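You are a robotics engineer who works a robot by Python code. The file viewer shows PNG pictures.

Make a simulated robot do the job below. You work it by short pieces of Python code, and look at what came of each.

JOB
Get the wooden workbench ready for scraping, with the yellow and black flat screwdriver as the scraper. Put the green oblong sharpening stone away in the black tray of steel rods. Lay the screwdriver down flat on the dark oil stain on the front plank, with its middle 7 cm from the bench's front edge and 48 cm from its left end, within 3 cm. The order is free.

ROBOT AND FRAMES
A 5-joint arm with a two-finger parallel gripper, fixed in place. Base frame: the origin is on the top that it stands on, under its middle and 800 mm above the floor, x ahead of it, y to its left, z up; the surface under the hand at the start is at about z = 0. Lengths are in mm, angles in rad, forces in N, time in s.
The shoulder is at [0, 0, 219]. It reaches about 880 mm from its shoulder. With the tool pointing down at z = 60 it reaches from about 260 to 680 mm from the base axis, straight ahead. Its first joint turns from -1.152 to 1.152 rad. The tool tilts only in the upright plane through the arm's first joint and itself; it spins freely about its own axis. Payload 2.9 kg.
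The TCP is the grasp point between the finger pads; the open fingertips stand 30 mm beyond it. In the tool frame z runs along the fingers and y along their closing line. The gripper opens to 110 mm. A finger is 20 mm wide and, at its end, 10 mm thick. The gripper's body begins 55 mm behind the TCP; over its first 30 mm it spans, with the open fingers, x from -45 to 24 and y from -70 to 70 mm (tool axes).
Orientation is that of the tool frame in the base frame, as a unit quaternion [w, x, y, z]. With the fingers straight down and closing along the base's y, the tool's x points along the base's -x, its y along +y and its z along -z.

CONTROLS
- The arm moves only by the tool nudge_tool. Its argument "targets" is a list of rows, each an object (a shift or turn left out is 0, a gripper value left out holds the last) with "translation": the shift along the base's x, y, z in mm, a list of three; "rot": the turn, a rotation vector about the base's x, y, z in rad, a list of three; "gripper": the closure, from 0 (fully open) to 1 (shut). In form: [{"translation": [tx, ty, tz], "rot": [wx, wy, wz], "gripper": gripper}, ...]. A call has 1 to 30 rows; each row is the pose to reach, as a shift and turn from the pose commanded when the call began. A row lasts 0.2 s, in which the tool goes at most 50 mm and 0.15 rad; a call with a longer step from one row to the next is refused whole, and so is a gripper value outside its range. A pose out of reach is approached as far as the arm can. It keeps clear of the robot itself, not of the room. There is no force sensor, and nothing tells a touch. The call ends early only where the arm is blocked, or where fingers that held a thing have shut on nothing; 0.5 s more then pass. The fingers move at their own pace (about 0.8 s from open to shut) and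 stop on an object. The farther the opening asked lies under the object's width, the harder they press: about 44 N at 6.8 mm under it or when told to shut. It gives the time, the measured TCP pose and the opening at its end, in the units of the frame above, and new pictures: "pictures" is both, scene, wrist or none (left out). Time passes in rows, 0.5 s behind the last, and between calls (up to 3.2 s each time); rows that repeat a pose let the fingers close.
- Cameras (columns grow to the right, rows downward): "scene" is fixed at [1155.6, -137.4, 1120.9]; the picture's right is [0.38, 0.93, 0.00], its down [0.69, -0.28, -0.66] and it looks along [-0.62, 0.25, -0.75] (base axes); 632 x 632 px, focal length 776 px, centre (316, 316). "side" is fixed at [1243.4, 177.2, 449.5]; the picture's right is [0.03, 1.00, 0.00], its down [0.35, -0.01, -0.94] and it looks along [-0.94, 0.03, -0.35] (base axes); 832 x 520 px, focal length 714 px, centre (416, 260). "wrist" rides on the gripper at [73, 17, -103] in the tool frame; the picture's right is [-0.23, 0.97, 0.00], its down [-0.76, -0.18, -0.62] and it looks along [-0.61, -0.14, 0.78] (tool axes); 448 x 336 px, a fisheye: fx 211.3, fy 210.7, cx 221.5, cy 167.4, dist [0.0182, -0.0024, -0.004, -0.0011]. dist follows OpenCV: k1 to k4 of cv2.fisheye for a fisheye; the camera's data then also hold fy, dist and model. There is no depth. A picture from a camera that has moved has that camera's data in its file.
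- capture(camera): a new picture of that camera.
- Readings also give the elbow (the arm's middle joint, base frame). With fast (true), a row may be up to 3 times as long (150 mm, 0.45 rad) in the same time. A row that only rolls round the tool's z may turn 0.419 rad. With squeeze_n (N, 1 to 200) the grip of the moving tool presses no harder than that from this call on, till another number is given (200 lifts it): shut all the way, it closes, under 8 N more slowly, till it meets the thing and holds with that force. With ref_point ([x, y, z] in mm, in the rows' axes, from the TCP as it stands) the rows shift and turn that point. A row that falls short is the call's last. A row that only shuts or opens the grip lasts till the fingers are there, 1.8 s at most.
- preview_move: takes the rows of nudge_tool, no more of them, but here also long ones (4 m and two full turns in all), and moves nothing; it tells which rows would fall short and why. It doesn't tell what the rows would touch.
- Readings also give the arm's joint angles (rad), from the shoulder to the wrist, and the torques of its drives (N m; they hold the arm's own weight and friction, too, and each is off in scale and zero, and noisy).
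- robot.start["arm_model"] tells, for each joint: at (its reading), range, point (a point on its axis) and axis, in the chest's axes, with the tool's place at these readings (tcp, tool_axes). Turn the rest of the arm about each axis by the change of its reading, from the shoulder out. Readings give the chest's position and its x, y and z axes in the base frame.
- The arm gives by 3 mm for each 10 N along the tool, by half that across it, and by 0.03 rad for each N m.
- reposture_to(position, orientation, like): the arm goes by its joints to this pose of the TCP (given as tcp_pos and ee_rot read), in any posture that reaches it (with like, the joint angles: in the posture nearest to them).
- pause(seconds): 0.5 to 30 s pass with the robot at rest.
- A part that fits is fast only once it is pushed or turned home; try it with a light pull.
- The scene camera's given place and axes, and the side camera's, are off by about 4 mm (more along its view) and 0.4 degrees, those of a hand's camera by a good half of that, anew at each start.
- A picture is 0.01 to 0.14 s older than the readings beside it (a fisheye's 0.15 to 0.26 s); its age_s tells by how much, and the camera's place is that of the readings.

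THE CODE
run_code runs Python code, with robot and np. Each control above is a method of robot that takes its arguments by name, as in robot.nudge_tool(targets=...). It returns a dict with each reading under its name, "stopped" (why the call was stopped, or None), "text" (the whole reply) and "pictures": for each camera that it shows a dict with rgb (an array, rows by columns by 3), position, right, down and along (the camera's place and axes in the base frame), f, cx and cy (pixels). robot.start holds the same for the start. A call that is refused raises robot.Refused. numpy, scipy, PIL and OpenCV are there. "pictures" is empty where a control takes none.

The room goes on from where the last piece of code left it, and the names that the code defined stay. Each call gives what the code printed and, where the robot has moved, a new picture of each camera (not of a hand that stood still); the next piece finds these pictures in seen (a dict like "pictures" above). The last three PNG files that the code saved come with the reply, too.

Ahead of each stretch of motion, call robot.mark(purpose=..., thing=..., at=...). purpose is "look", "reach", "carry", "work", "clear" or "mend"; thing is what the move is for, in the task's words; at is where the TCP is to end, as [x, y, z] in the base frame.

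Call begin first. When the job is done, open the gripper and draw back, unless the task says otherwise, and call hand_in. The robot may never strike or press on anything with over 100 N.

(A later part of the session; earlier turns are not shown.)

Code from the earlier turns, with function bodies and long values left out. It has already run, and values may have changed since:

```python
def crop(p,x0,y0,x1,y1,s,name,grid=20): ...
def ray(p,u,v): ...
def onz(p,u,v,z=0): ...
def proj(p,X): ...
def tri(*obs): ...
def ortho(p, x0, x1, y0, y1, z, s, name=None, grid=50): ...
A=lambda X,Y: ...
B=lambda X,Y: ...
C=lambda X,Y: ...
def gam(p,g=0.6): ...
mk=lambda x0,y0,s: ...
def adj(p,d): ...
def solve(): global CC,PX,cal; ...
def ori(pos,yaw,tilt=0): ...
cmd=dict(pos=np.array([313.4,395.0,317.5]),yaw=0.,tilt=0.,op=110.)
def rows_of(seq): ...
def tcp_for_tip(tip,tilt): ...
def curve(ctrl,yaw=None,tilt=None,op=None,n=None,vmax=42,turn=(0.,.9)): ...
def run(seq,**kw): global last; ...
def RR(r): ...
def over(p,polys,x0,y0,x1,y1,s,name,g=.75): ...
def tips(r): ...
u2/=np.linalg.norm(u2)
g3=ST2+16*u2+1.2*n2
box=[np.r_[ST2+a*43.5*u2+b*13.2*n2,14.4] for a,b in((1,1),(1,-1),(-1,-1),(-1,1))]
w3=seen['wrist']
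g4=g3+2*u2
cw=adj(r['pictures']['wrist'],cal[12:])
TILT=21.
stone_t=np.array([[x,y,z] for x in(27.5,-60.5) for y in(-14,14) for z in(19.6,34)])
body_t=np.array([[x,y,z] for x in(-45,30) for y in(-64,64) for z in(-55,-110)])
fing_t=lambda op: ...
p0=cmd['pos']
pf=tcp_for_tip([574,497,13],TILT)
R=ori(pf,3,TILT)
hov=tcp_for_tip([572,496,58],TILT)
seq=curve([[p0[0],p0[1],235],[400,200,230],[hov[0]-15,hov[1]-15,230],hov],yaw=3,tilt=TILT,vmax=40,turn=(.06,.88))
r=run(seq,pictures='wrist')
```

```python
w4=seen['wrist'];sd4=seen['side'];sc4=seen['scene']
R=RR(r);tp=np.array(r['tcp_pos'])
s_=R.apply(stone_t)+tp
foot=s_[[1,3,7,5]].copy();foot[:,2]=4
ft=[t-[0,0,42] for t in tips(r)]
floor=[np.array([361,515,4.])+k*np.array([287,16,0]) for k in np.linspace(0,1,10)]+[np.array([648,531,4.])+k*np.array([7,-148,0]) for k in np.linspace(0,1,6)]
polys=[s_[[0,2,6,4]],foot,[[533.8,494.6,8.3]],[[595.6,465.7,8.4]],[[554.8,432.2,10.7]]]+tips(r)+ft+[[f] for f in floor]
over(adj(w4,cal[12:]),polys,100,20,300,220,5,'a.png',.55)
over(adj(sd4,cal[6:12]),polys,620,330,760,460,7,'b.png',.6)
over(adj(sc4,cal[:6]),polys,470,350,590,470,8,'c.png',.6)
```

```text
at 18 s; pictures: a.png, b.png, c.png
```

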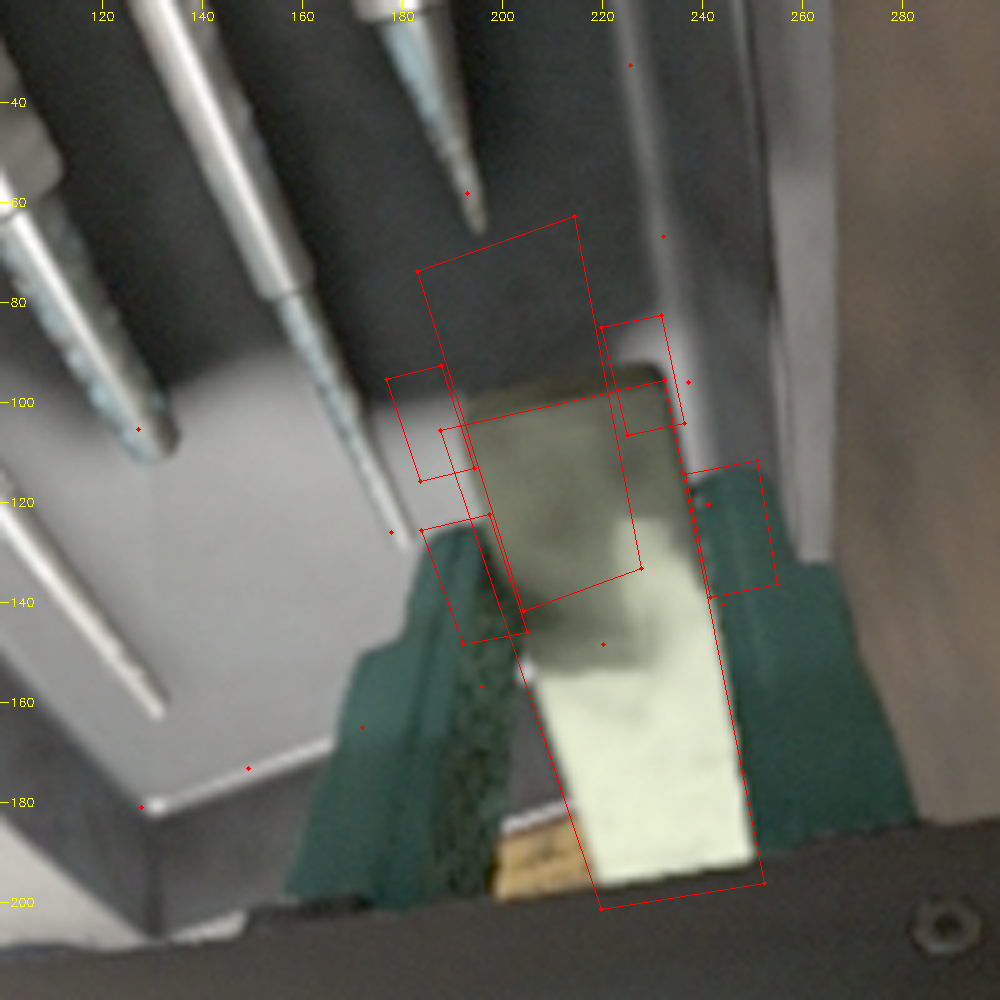

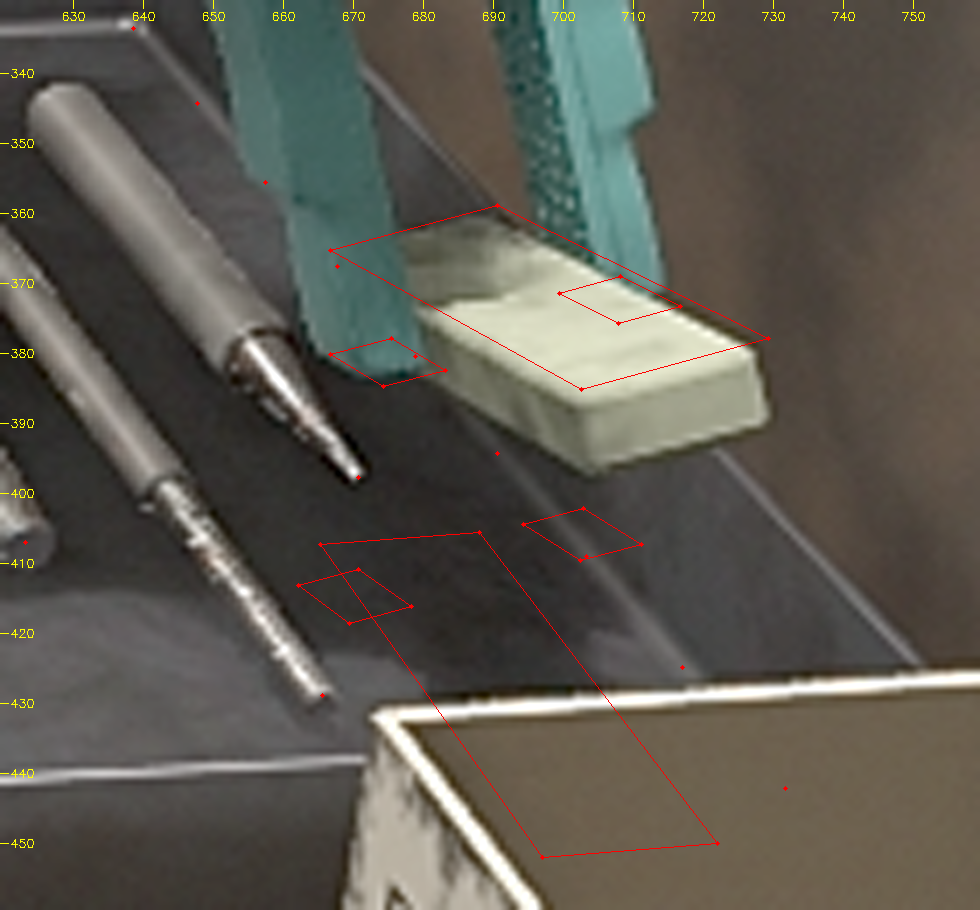

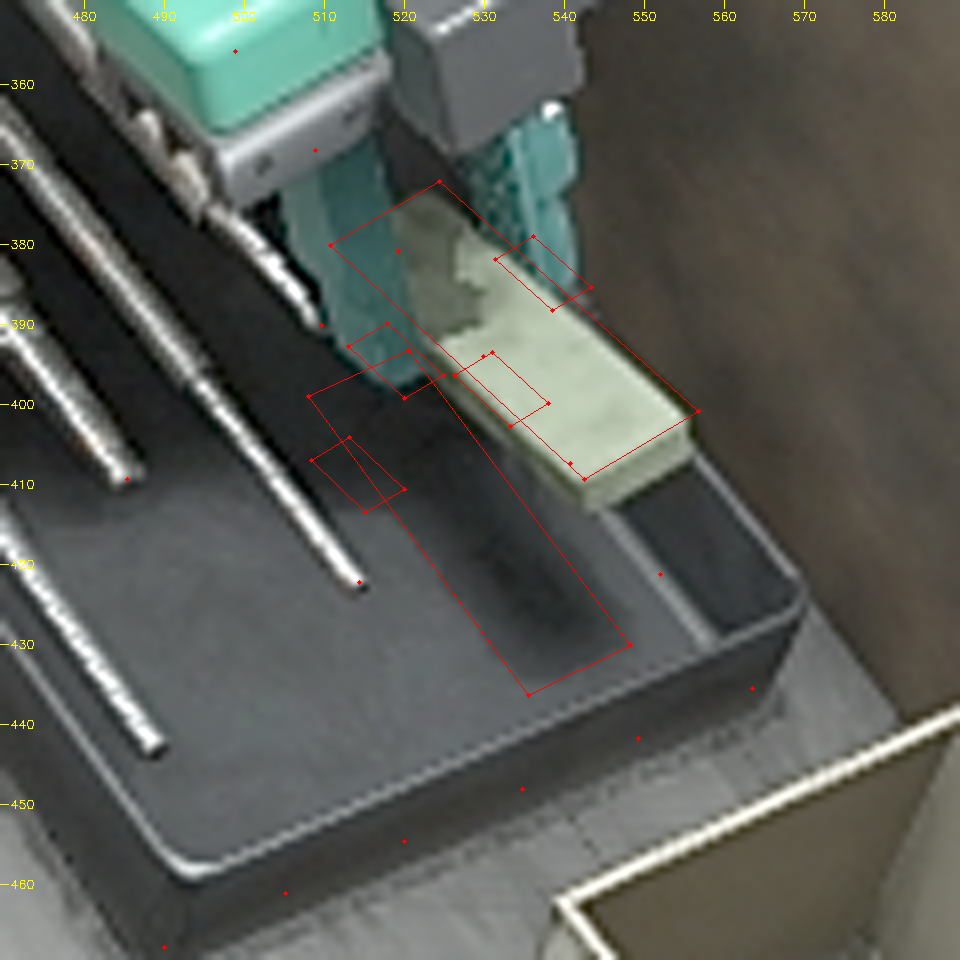

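```python
pf=tcp_for_tip([575,496.5,14.5],TILT)
robot.mark(purpose='carry',thing='green oblong sharpening stone',at=pf.round(1).tolist())
p0=cmd['pos'].copy()
seq=[(np.r_[p0[:2]+(pf-p0)[:2]*a,p0[2]+(pf-p0)[2]*b],3,TILT,0) for a,b in((.5,.18),(1,.48),(1,.74),(1,.9),(1,1))]
r=run(seq,pictures='wrist')
```

```text
stopped: None
time_s: 19.1
tcp_pos: [567.9, 490.1, 45.5]
ee_rot: [0.14, -0.025, 0.983, 0.114]
opening: 27.6
joint angles: [-0.712, 1.358, 0.0, 0.382, 0.0, 1.038, 0.66]
joint torques: [0.05, -16.5, -0.08, -4.18, -0.2, -0.5, -0.06]
elbow: [255.0, 219.0, 262.2]
joints allow a turn about the tool's z of: [2.269, -3.665]
chest position: [0.3, 0.2, 219.1]
chest axes: [[1.0, 0.0, 0.0001], [0.0, 1.0, 0.0], [-0.0001, 0.0, 1.0]]
cmd {'pos': array([566.86273034, 489.47364454,  42.50741279]), 'yaw': 3, 'tilt': 21.0, 'op': 0}
at 19 s; pictures: scene, wrist, side
```

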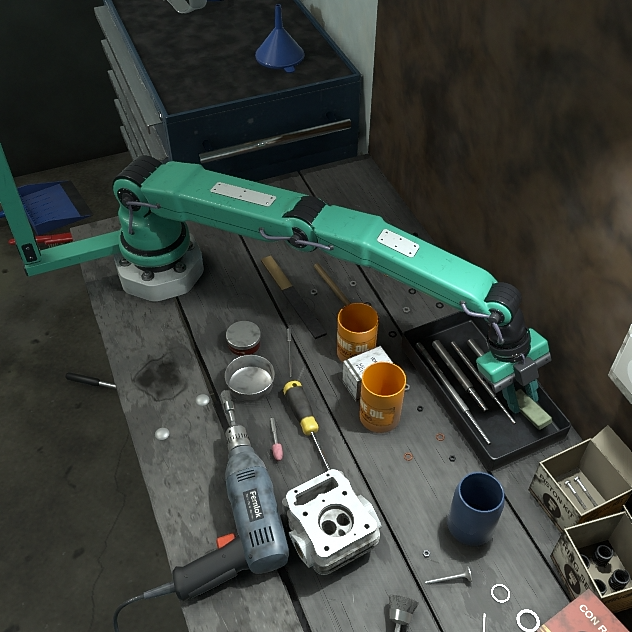

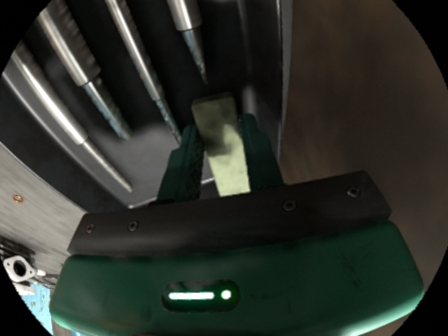

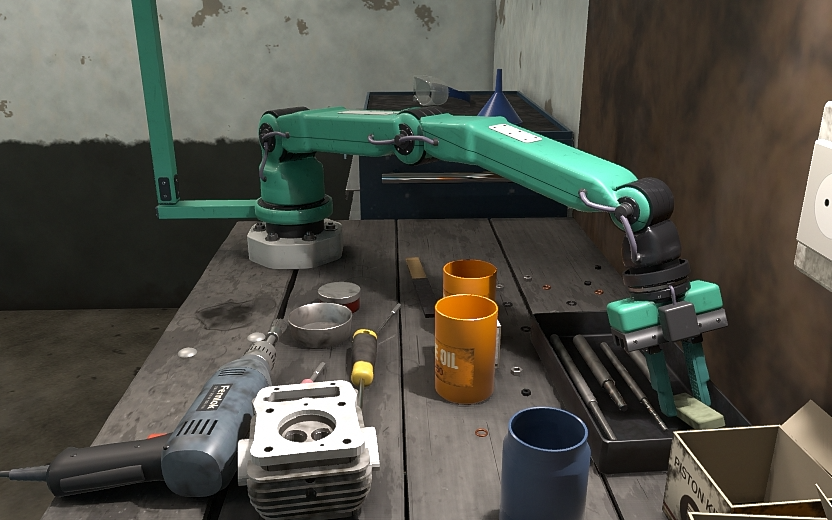

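```python
R=RR(r);tp=np.array(r['tcp_pos']);s_=R.apply(stone_t)+tp
polys=[s_[[0,2,6,4]],[[533.8,494.6,8.3]],[[595.6,465.7,8.4]]]+tips(r)
over(adj(seen['wrist'],cal[12:]),polys,100,20,300,220,5,'a.png',.55)
over(adj(seen['side'],cal[6:12]),polys,620,330,760,460,7,'b.png',.6)
over(adj(seen['scene'],cal[:6]),polys,470,350,590,470,8,'c.png',.6)
print(s_.round(1),[t.round(1) for t in tips(r)])
```

```text
[[547.9 480.5  16.4]
 [551.8 483.9   2.9]
 [545.7 507.8  22.5]
 [549.5 511.1   9. ]
 [632.4 482.1  41.1]
 [636.3 485.4  27.7]
 [630.1 509.3  47.2]
 [634.  512.6  33.8]] [array([[565.3, 510.3,  17.6],
       [564.5, 520. ,  19.8],
       [583.7, 520.4,  25.4],
       [584.5, 510.6,  23.3]]), array([[567.5, 483.4,  11.6],
       [568.3, 473.7,   9.5],
       [587.5, 474.1,  15.1],
       [586.7, 483.8,  17.3]])]
at 19 s; pictures: a.png, b.png, c.png
```

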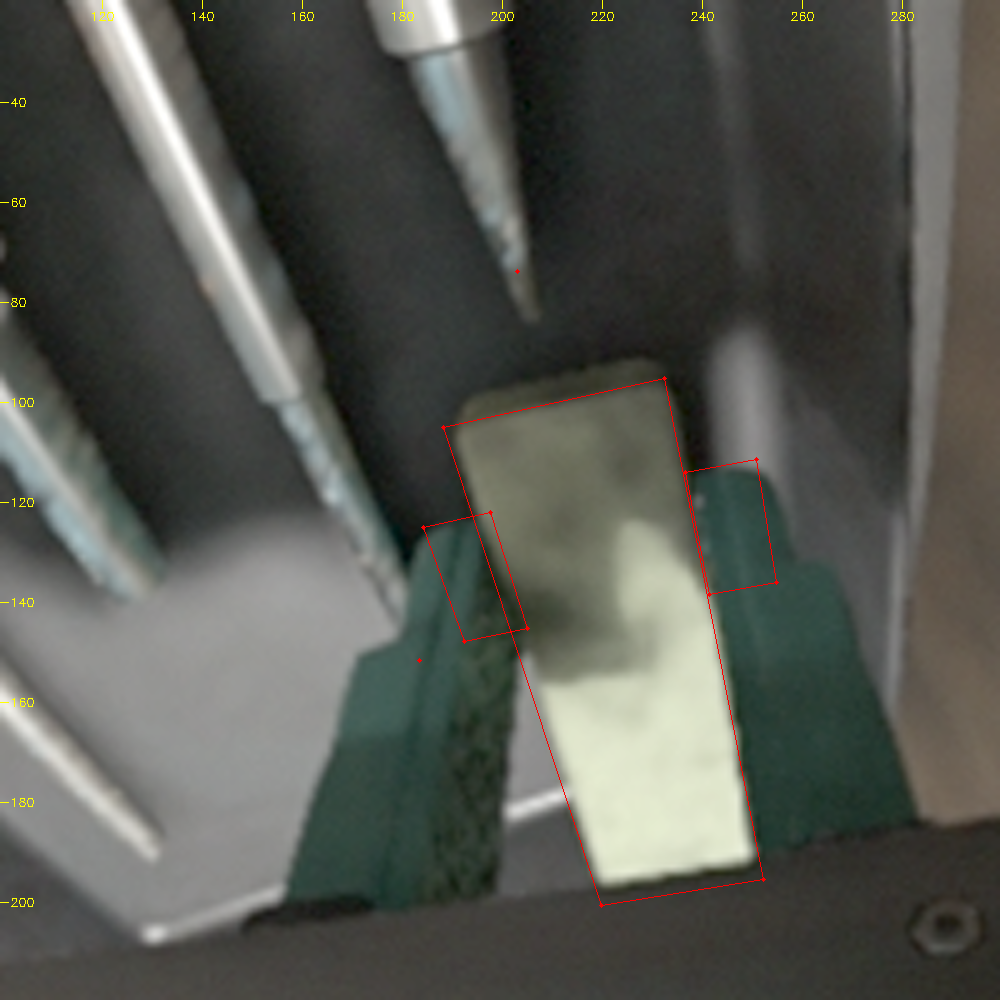

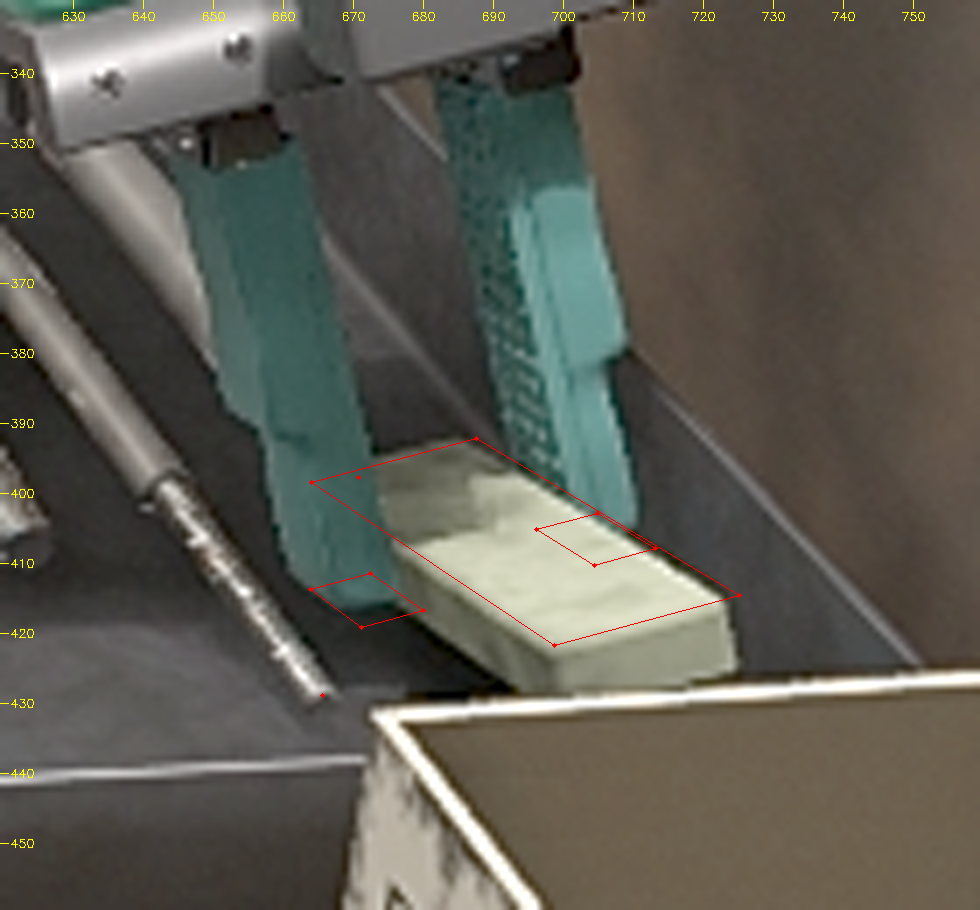

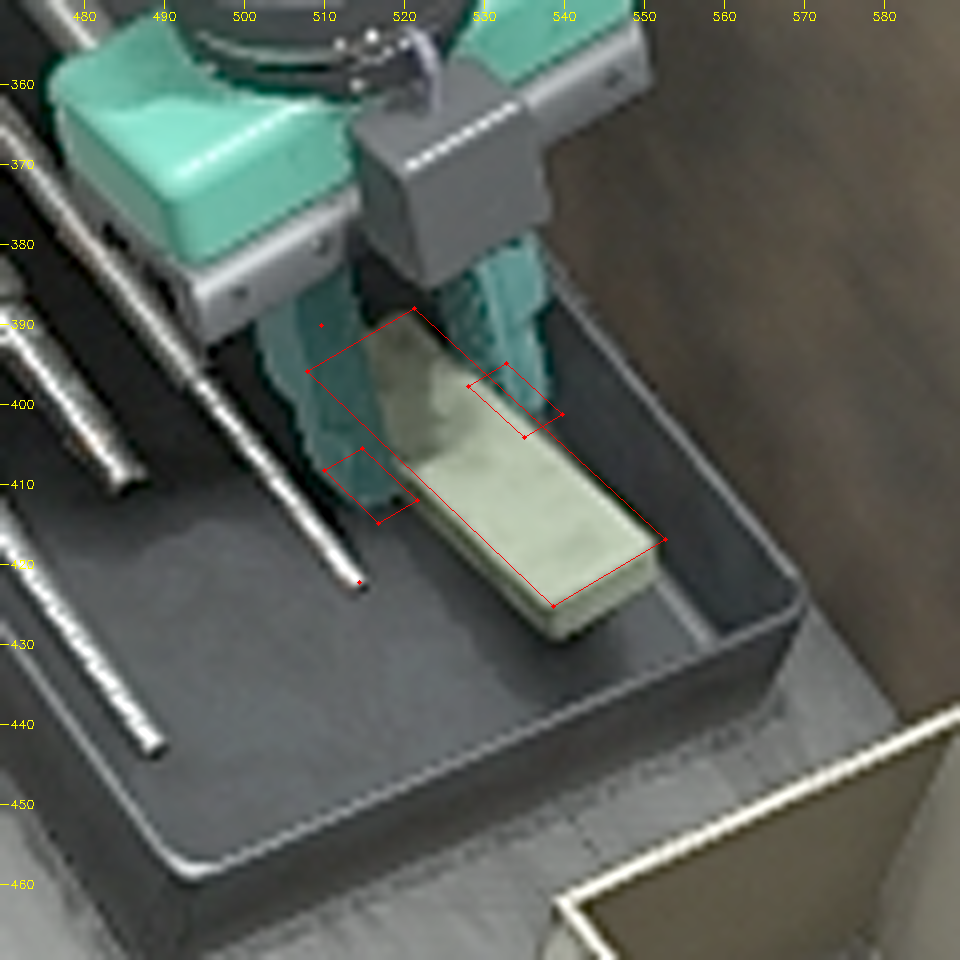

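```python
robot.mark(purpose='clear',thing='green oblong sharpening stone',at=pf.round(1).tolist())
r=run([(pf,3,TILT,0),(pf,3,TILT,0),(pf,3,TILT,35)],squeeze_n=3,pictures='wrist')
c1,c2=CC['sc'],CC['sd'];cw3=adj(w3,cal[12:]);K=mk(380,30,6)
print('root',tri((c1,*A(1058,610)),(c2,*B(889,432))))
print('hole',tri((c1,*A(973,374)),(c2,*B(906,249)),(cw3,*K(307,240))))
for z in(12,16,20): print(z,'butt',onz(c1,*A(955,352),z+8).round(1),'shaft',onz(c1,*A(1143,795),z).round(1),onz(c2,*B(880,535),z).round(1))
ortho(gam(c1),340,620,40,240,16,3.5,'a.png',20)
crop(gam(r['pictures']['wrist'],.55),100,20,300,220,4,'b.png')
```

```text
stopped: None
time_s: 20.8
tcp_pos: [567.8, 488.4, 42.6]
ee_rot: [0.14, -0.025, 0.983, 0.114]
opening: 33.8
joint angles: [-0.712, 1.349, 0.0, 0.408, 0.0, 1.019, 0.66]
joint torques: [0.31, -18.36, -0.54, -5.97, -0.18, -0.54, 0.0]
elbow: [258.2, 220.5, 265.8]
joints allow a turn about the tool's z of: [2.269, -3.665]
chest position: [0.3, 0.2, 219.1]
chest axes: [[1.0, 0.0, 0.0], [0.0, 1.0, 0.0], [0.0, 0.0, 1.0]]
cmd {'pos': array([566.86273034, 489.47364454,  42.50741279]), 'yaw': 3, 'tilt': 21.0, 'op': 35}
root (array([483.9, 136. ,  14.4]), [np.float64(1.0), np.float64(1.0)])
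hole (array([394.4, 139.6,  31.9]), [np.float64(0.7), np.float64(0.5), np.float64(0.8)])
12 butt [374.  140.6  20. ] shaft [559.5 134.3  12. ] [536.5 136.   12. ]
16 butt [376.8 139.6  24. ] shaft [561.6 133.3  16. ] [542.9 136.4  16. ]
20 butt [379.7 138.5  28. ] shaft [563.8 132.3  20. ] [549.3 136.7  20. ]
at 21 s; pictures: scene, wrist, side, a.png, b.png
```

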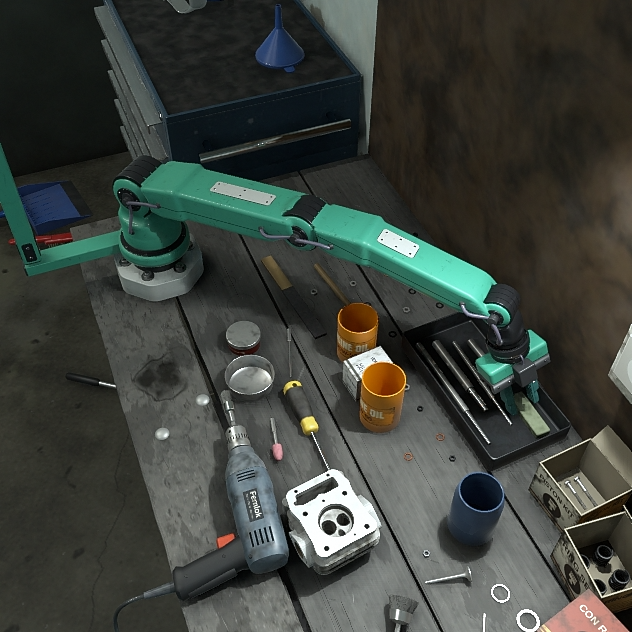

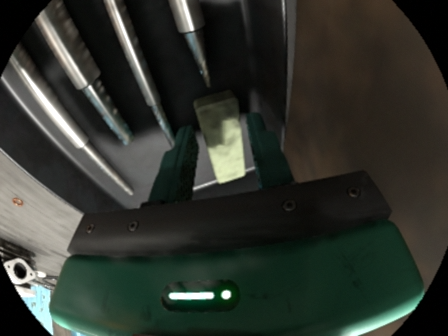

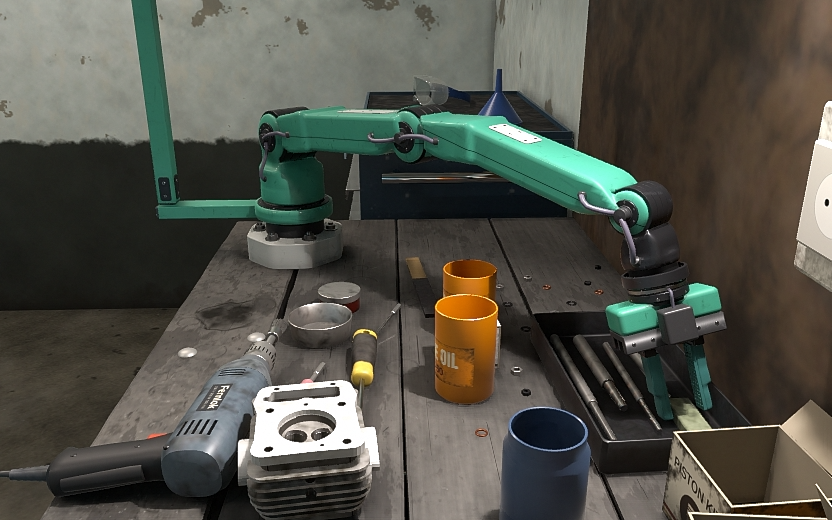

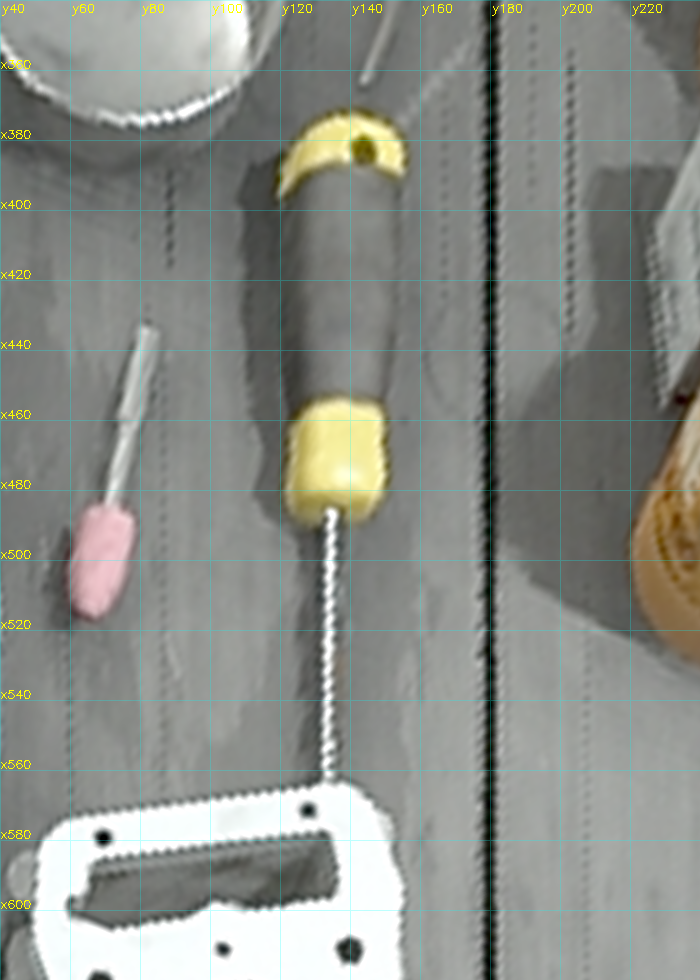

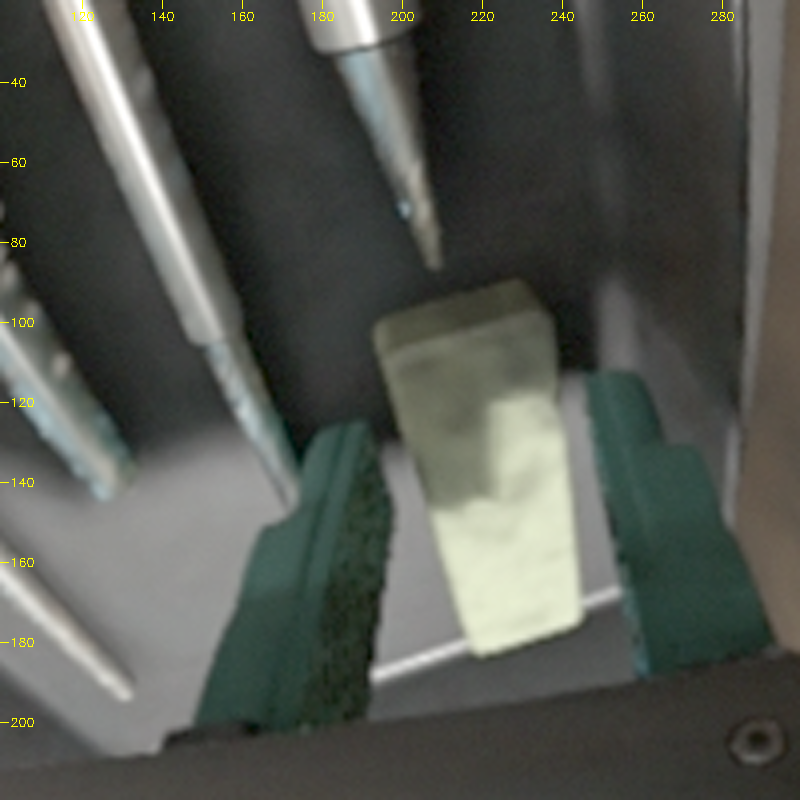

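```python
def cloud(op):
    L=[[x,s*(op/2+y),z] for x in(-10,10) for s in(-1,1) for y in(0,14) for z in np.linspace(-55,30,8)]
    L+=[[x,y,z] for x in(-28,0,28) for y in np.linspace(-66,66,9) for z in(-55,-85,-110)]
    L+=[[-45,y,-55] for y in(-20,20)]+[[x,y,-85] for x in(55,95) for y in(-5,40)]
    return np.array(L,float)
obst={'cup1':(347,280,40,100),'cup2':(492,260,40,110),'blue':(729,304,42,104),'dish':(342,75,46,33),'tin':(248,95,33,31),'head':(655,105,80,75),'chuck':(445,10,24,60),'bit':(385,12,22,50),'drill':(520,5,42,72)}
def clear(seq,extra=None):
    out={}
    for a,b in zip([(cmd['pos'],cmd['yaw'],cmd['tilt'],cmd['op'])]+seq[:-1],seq):
        for w in(.25,.5,.75,1):
            p,y,t,o=[np.array(i)*(1-w)+np.array(j)*w for i,j in zip(a,b)]
            c=cloud(max(o,30)); c=c if extra is None else np.r_[c,extra]
            X=ori(p,y,t).apply(c)+p
            for k,(cx,cy,rad,h) in obst.items():
                d=np.hypot(np.maximum(0,np.hypot(X[:,0]-cx,X[:,1]-cy)-rad),np.maximum(0,X[:,2]-h)).min()
                out[k]=min(out.get(k,1e9),round(float(d)))
            out['wall']=min(out.get('wall',1e9),round(float(558-X[:,1].max())))
    return out
p0=cmd['pos'].copy();gs=np.array([438,136.3])
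seq=curve([[p0[0]-10,p0[1]-8,215],[500,380,225],[gs[0],gs[1]+10,225],[gs[0],gs[1],200],[gs[0],gs[1],92]],yaw=-1.1,tilt=0,op=58,vmax=40,turn=(.1,.8))
for s in seq: print(s[0].round(),np.round(s[1:],1),np.linalg.norm(ori(*s[:3]).apply([0,0,-201])+s[0]-[0,0,219]).round())
print(clear(seq));print(robot.preview_move(targets=rows_of(seq))['text'])
```

```text
[566. 489.  51.] [ 3. 21. 35.] 676.0
[565. 487.  71.] [ 3. 21. 35.] 675.0
[560. 480. 102.] [ 3.  20.8 35.2] 670.0
[552. 465. 136.] [ 2.7 19.4 36.8] 663.0
[540. 441. 164.] [ 2.3 17.4 38.9] 652.0
[527. 411. 183.] [ 1.9 15.1 41.5] 636.0
[514. 377. 196.] [ 1.4 12.6 44.2] 619.0
[501. 342. 205.] [ 0.8  9.9 47.1] 601.0
[489. 306. 209.] [ 0.3  7.3 50. ] 583.0
[477. 270. 210.] [-0.1  4.9 52.6] 564.0
[465. 234. 207.] [-0.6  2.7 55. ] 545.0
[454. 198. 199.] [-0.9  1.  56.9] 524.0
[445. 165. 182.] [-1.1  0.  58. ] 502.0
[439. 143. 152.] [-1.1  0.  58. ] 481.0
[438. 137. 121.] [-1.1  0.  58. ] 470.0
[438. 136. 100.] [-1.1  0.  58. ] 466.0
[438. 136.  92.] [-1.1  0.  58. ] 465.0
{'cup1': 77, 'cup2': 44, 'blue': 139, 'dish': 50, 'tin': 149, 'head': 117, 'chuck': 59, 'bit': 71, 'drill': 72, 'wall': 17}
every row is in reach
at 21 s; pictures: scene, wrist, side
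```

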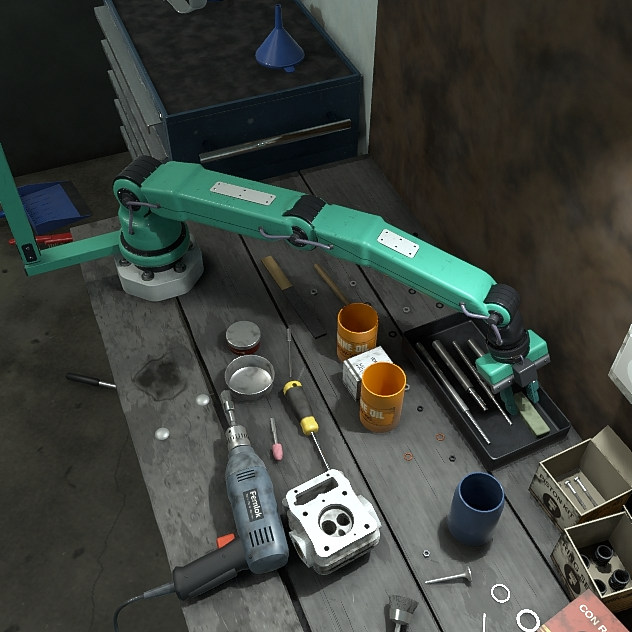

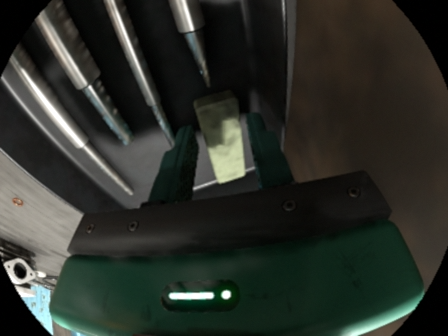

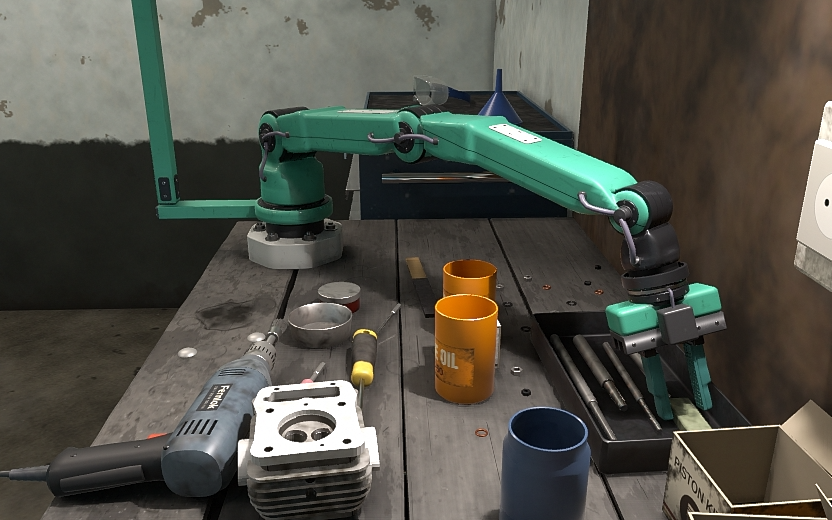

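```python
seq=curve([[p0[0]-10,p0[1]-8,215],[500,380,222],[gs[0],gs[1]+15,218],[gs[0],gs[1],195],[gs[0],gs[1],142]],yaw=-1.1,tilt=0,op=58,vmax=40,turn=(.12,.88))
print(clear(seq))
robot.mark(purpose='reach',thing='yellow and black flat screwdriver',at=[438.,136.3,35.])
r=run(seq,squeeze_n=35,pictures='wrist')
```

```text
{'cup1': 90, 'cup2': 52, 'blue': 139, 'dish': 89, 'tin': 167, 'head': 133, 'chuck': 79, 'bit': 93, 'drill': 83, 'wall': 17}
stopped: None
time_s: 24.5
tcp_pos: [438.7, 134.5, 142.7]
ee_rot: [0.0, 0.009, 1.0, 0.001]
opening: 58.5
joint angles: [-0.298, 0.422, 0.0, 1.77, 0.0, 0.951, 0.318]
joint torques: [-0.09, -11.62, -0.13, -4.62, -0.15, -0.23, 0.03]
elbow: [157.5, 48.9, 516.7]
joints allow a turn about the tool's z of: [2.618, -3.316]
chest position: [0.3, 0.2, 219.1]
chest axes: [[1.0, 0.0, 0.0], [0.0, 1.0, 0.0], [0.0, 0.0, 1.0]]
cmd {'pos': array([438. , 136.3, 142. ]), 'yaw': np.float64(-1.0999999999999996), 'tilt': np.float64(0.0), 'op': np.float64(58.0)}
at 25 s; pictures: scene, wrist, side
```

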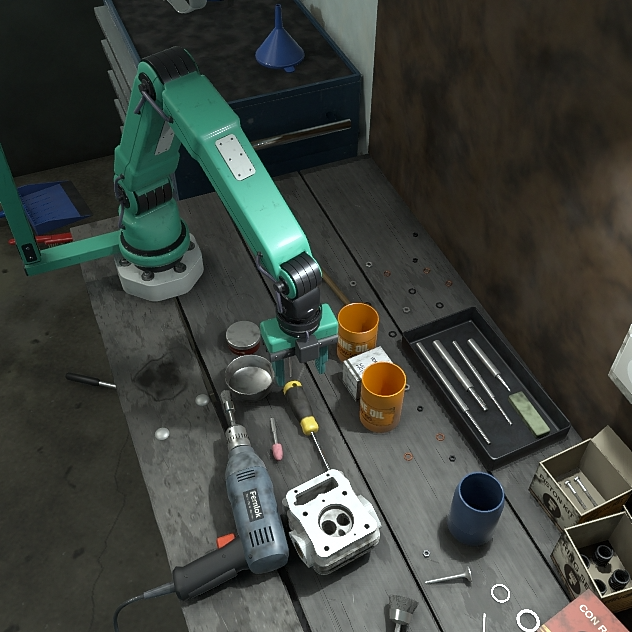

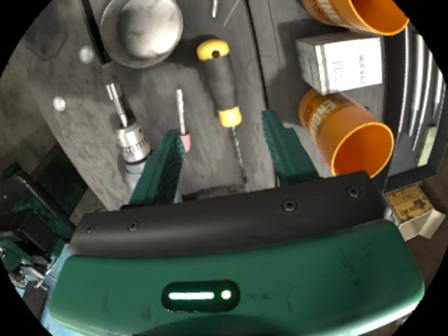

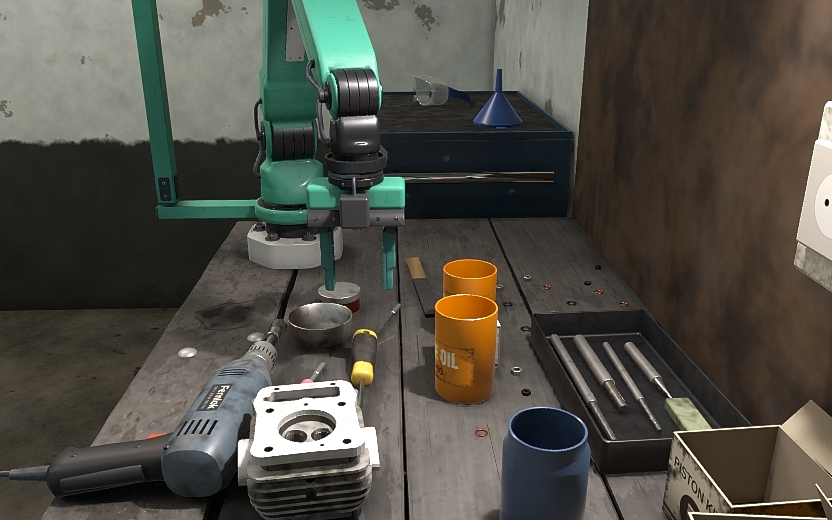

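```python
w5=seen['wrist'];cw5=adj(w5,cal[12:])
over(cw5,[[[378,137.5,16]],[[484,135.5,14.4]],[[580,133.5,12]],[PX['hole']]]+tips(r),130,10,330,210,5,'a.png',.7)
ortho(gam(cw5,.7),340,620,40,240,15,3.5,'b.png',20)
crop(gam(seen['scene']),390,290,590,490,5,'c.png')
```

```text
at 25 s; pictures: a.png, b.png, c.png
```

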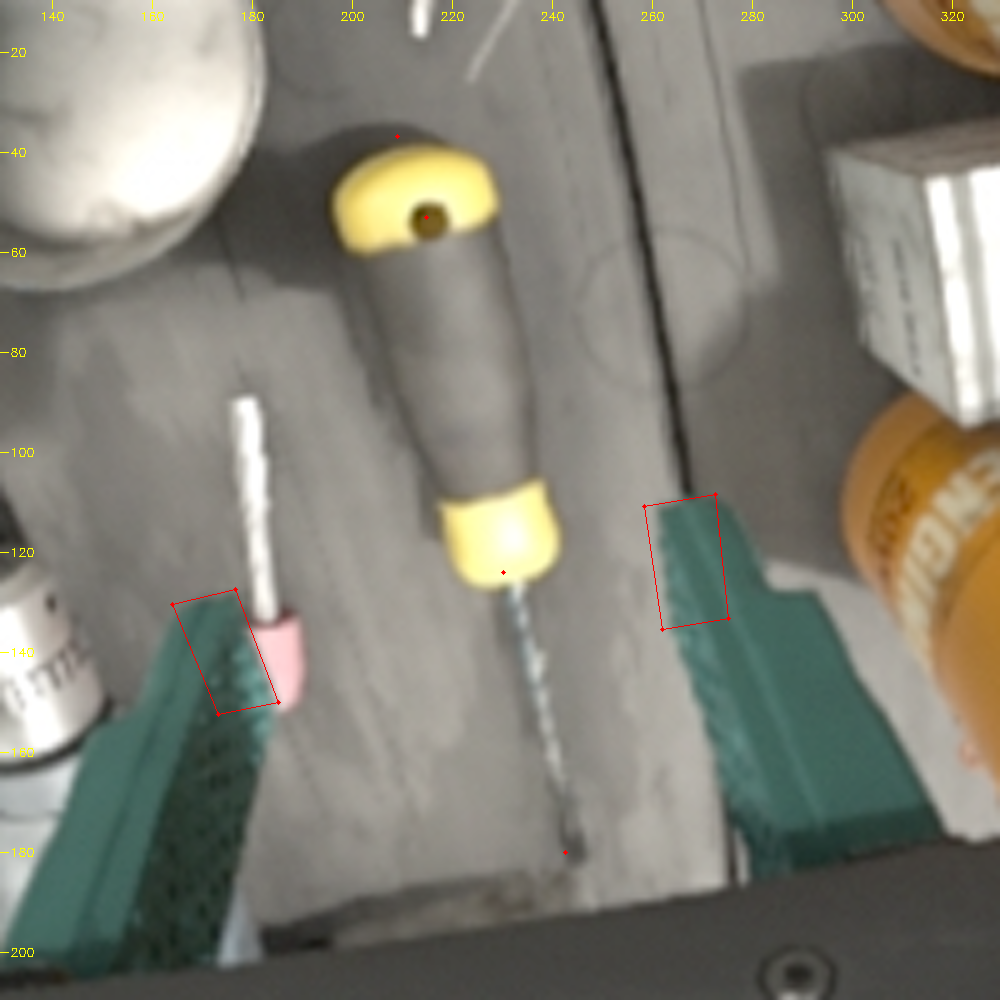

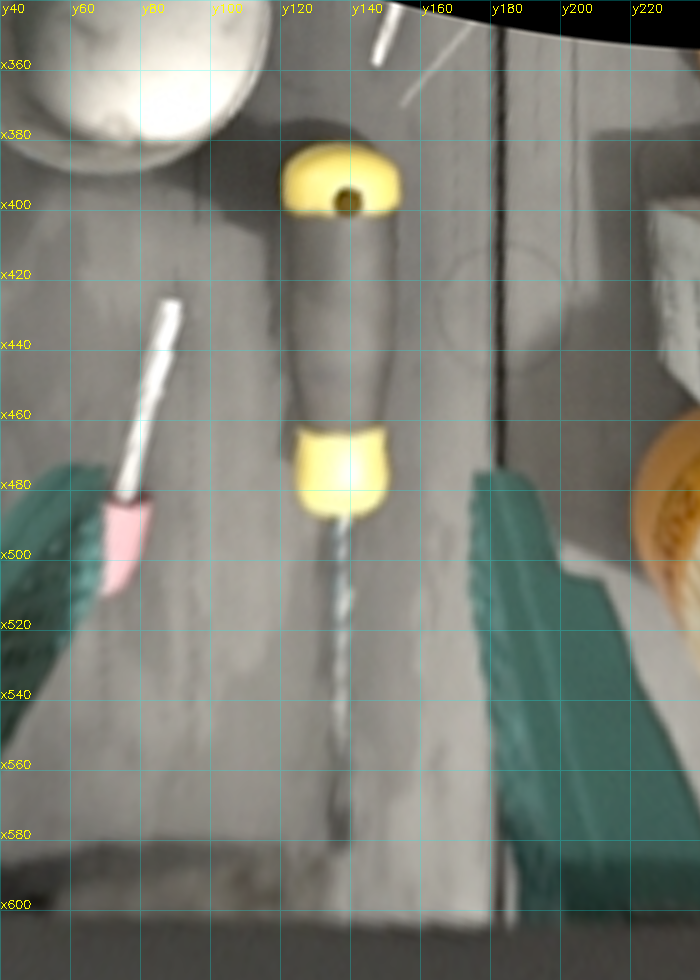

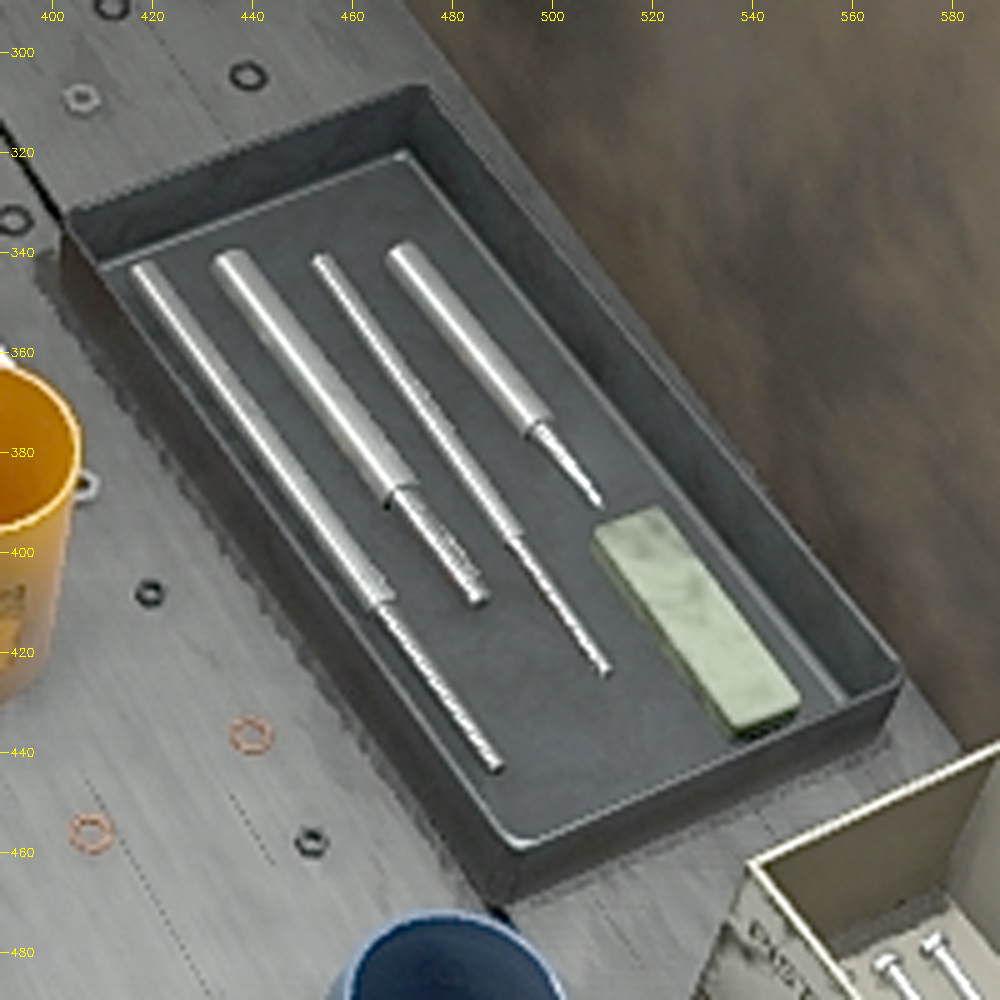

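```python
robot.mark(purpose='reach',thing='yellow and black flat screwdriver',at=[435.,137.5,35.])
seq=curve([[435,137.5,90],[435,137.5,35]],yaw=-.4,op=52,n=6)
seq+=[(seq[-1][0],seq[-1][1],0,0)]
print(clear(seq))
r=run(seq,squeeze_n=30,pictures='wrist')
w6=r['pictures']['wrist'];r6=r
ortho(gam(adj(w6,cal[12:]),.7),340,620,40,240,15,3.5,'b.png',20)
```

```text
{'cup1': 57, 'cup2': 23, 'blue': 242, 'dish': 40, 'tin': 111, 'head': 97, 'chuck': 49, 'bit': 58, 'drill': 49, 'wall': 354}
stopped: None
time_s: 27.2
tcp_pos: [435.5, 137.0, 34.7]
ee_rot: [-0.001, 0.006, 1.0, 0.0]
opening: 32.7
joint angles: [-0.305, 0.614, 0.0, 1.841, 0.0, 0.688, 0.316]
joint torques: [-0.22, -12.69, -0.49, -4.07, -0.15, -0.09, -0.02]
elbow: [209.1, 64.6, 477.8]
joints allow a turn about the tool's z of: [2.618, -3.316]
chest position: [0.3, 0.2, 219.1]
chest axes: [[1.0, 0.0, 0.0], [0.0, 1.0, 0.0], [0.0, 0.0, 1.0]]
cmd {'pos': array([435. , 137.5,  35. ]), 'yaw': np.float64(-0.4), 'tilt': 0, 'op': 0}
at 27 s; pictures: scene, wrist, side, b.png
```

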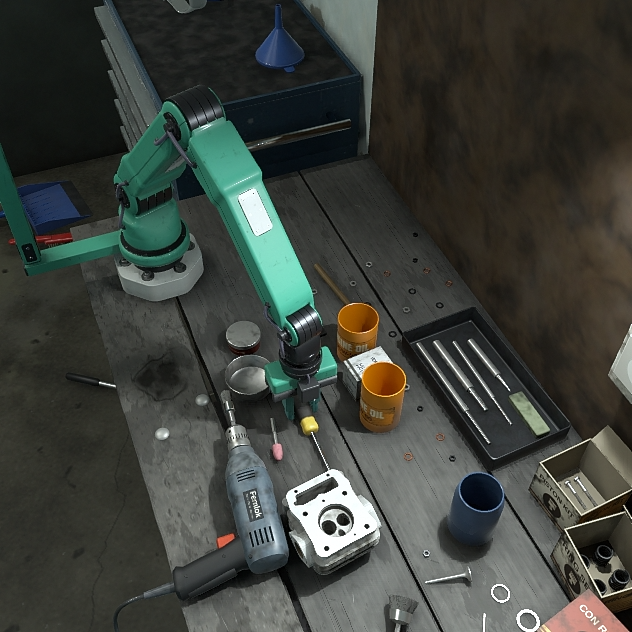

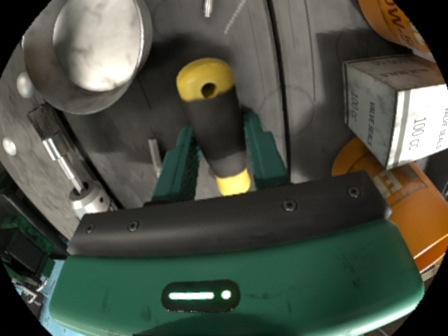

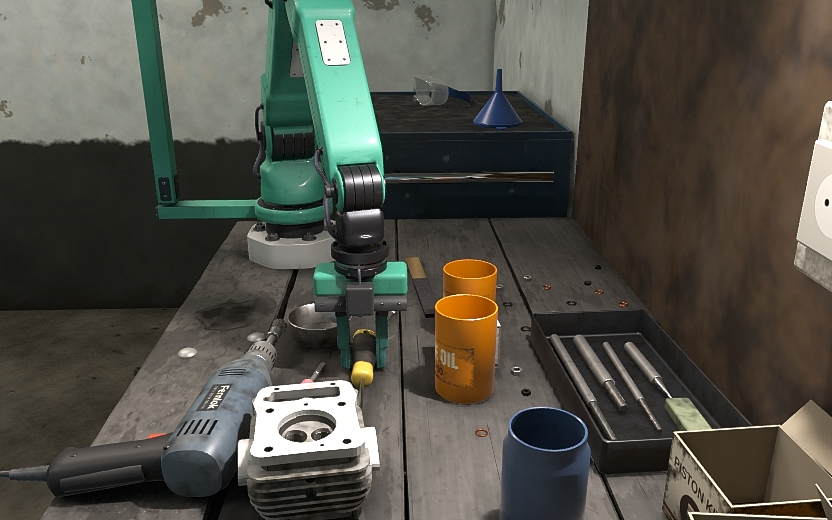

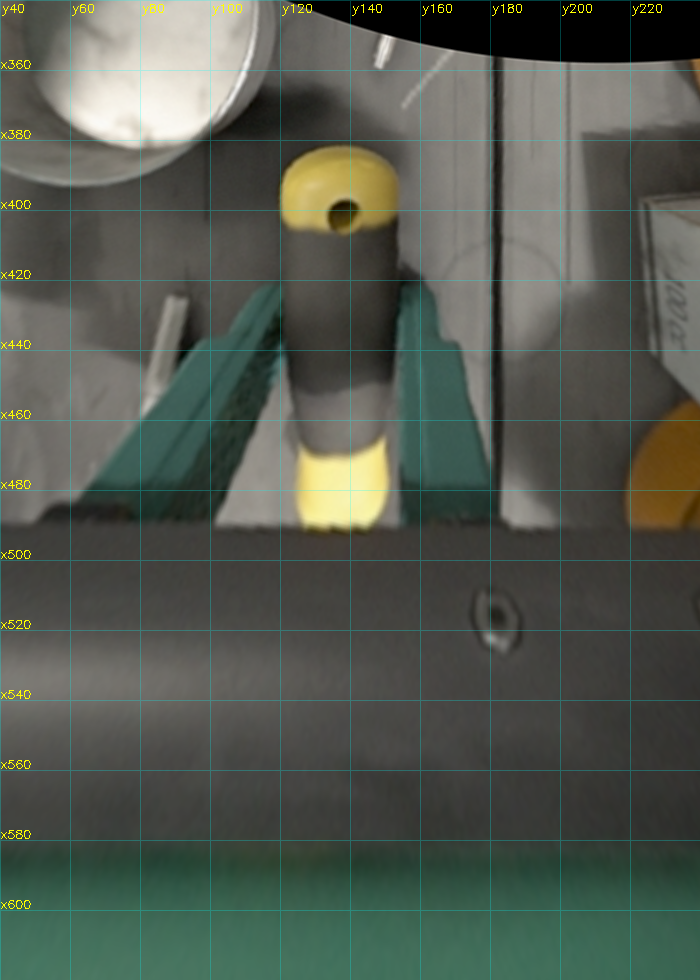

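```python
sdv=np.array([[x,y,z] for x in np.linspace(54,-50,6) for y in(-16,16) for z in(35,)]+[[x,0,25] for x in np.linspace(-50,-149,8)])
yw=6.;mid=np.array([282.,-80.]);pl=mid-47*np.array([np.cos(np.radians(yw)),np.sin(np.radians(yw))])
p0=cmd['pos'].copy()
seq=curve([[p0[0]-6,p0[1],150],[350,50,150],[pl[0],pl[1],150],[pl[0],pl[1],56]],yaw=yw,vmax=38,turn=(.15,.85))
cl=clear(seq,sdv);pv=robot.preview_move(targets=rows_of(seq+[(np.r_[pl,34.5],yw,0,0)]))['text']
print(pl,cl,pv)
for s in seq: print(s[0].round())
if pv.startswith('every row') and min(cl[k] for k in('chuck','bit','drill','tin','cup2'))>20:
    robot.mark(purpose='carry',thing='yellow and black flat screwdriver',at=[float(pl[0]),float(pl[1]),34.5])
    r=run(seq,pictures='wrist')
```

```text
[235.25747092 -84.91283777] {'cup1': 57, 'cup2': 24, 'blue': 180, 'dish': 8, 'tin': 74, 'head': 0, 'chuck': 41, 'bit': 49, 'drill': 40, 'wall': 354} every row is in reach
[434. 137.  43.]
[432. 136.  61.]
[423. 127.  88.]
[406. 109. 112.]
[384.  86. 127.]
[362.  61. 134.]
[339.  34. 137.]
[316.   8. 136.]
[293. -18. 131.]
[271. -43. 121.]
[251. -66. 104.]
[239. -81.  81.]
[236. -85.  64.]
[235. -85.  56.]
stopped: None
time_s: 30.6
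tcp_pos: [236.0, -86.2, 56.6]
ee_rot: [0.0, -0.054, 0.999, 0.001]
opening: 32.7
joint angles: [0.347, 0.145, 0.0, 2.548, 0.0, 0.449, -0.454]
joint torques: [0.41, -7.19, -0.2, -3.08, -0.15, -0.27, -0.08]
elbow: [74.5, -26.2, 547.5]
joints allow a turn about the tool's z of: [3.316, -2.443]
chest position: [0.3, 0.2, 219.1]
chest axes: [[1.0, 0.0, 0.0], [0.0, 1.0, 0.0], [0.0, 0.0, 1.0]]
cmd {'pos': array([235.25747092, -84.91283777,  56.        ]), 'yaw': np.float64(6.0), 'tilt': np.float64(0.0), 'op': np.float64(0.0)}
at 31 s; pictures: scene, wrist, side
```

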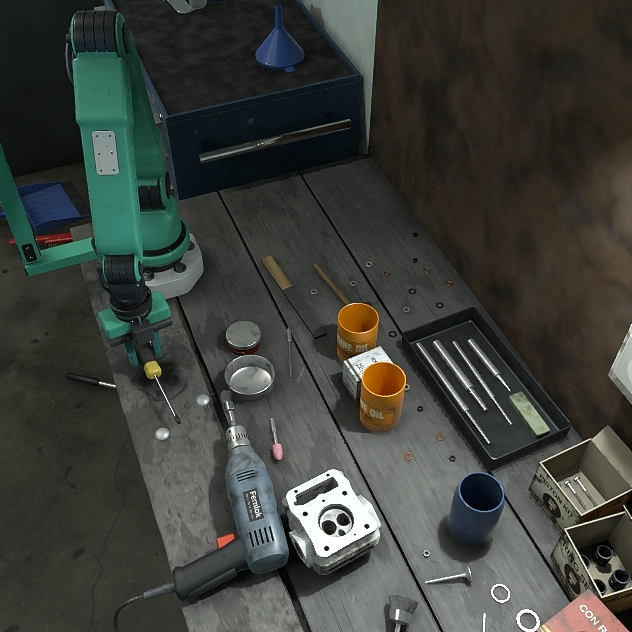

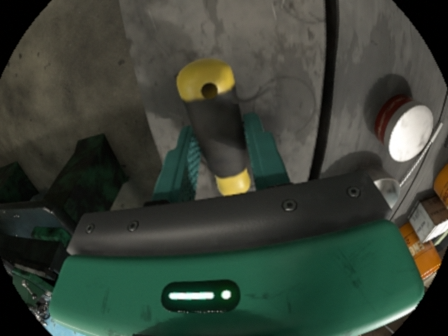

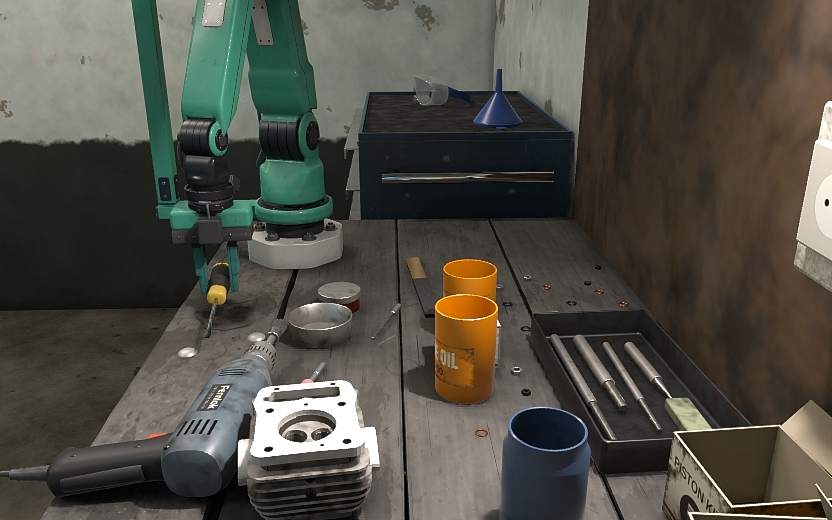

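```python
R=RR(r);tp=np.array(r['tcp_pos'])
ax=R.apply([[54,0,18.5],[-49,0,20.5],[-149,0,23]])+tp;print(ax.round(1))
polys=[[a] for a in ax]+[[[280,-80,0]]]
over(adj(seen['scene'],cal[:6]),polys,110,330,230,450,8,'a.png')
over(adj(seen['side'],cal[6:12]),polys,160,245,280,365,8,'b.png')
ortho(gam(adj(seen['wrist'],cal[12:]),.8),130,340,-190,40,0,3.5,'c.png',20)
print(tri((CC['sc'],179,423),(CC['sd'],207.5,337)))
```

```text
[[182.3 -92.   38.1]
 [284.7 -80.9  36.1]
 [384.1 -70.1  33.6]]
(array([392.1, -67. ,  27.2]), [np.float64(0.3), np.float64(0.3)])
at 31 s; pictures: a.png, b.png, c.png
```

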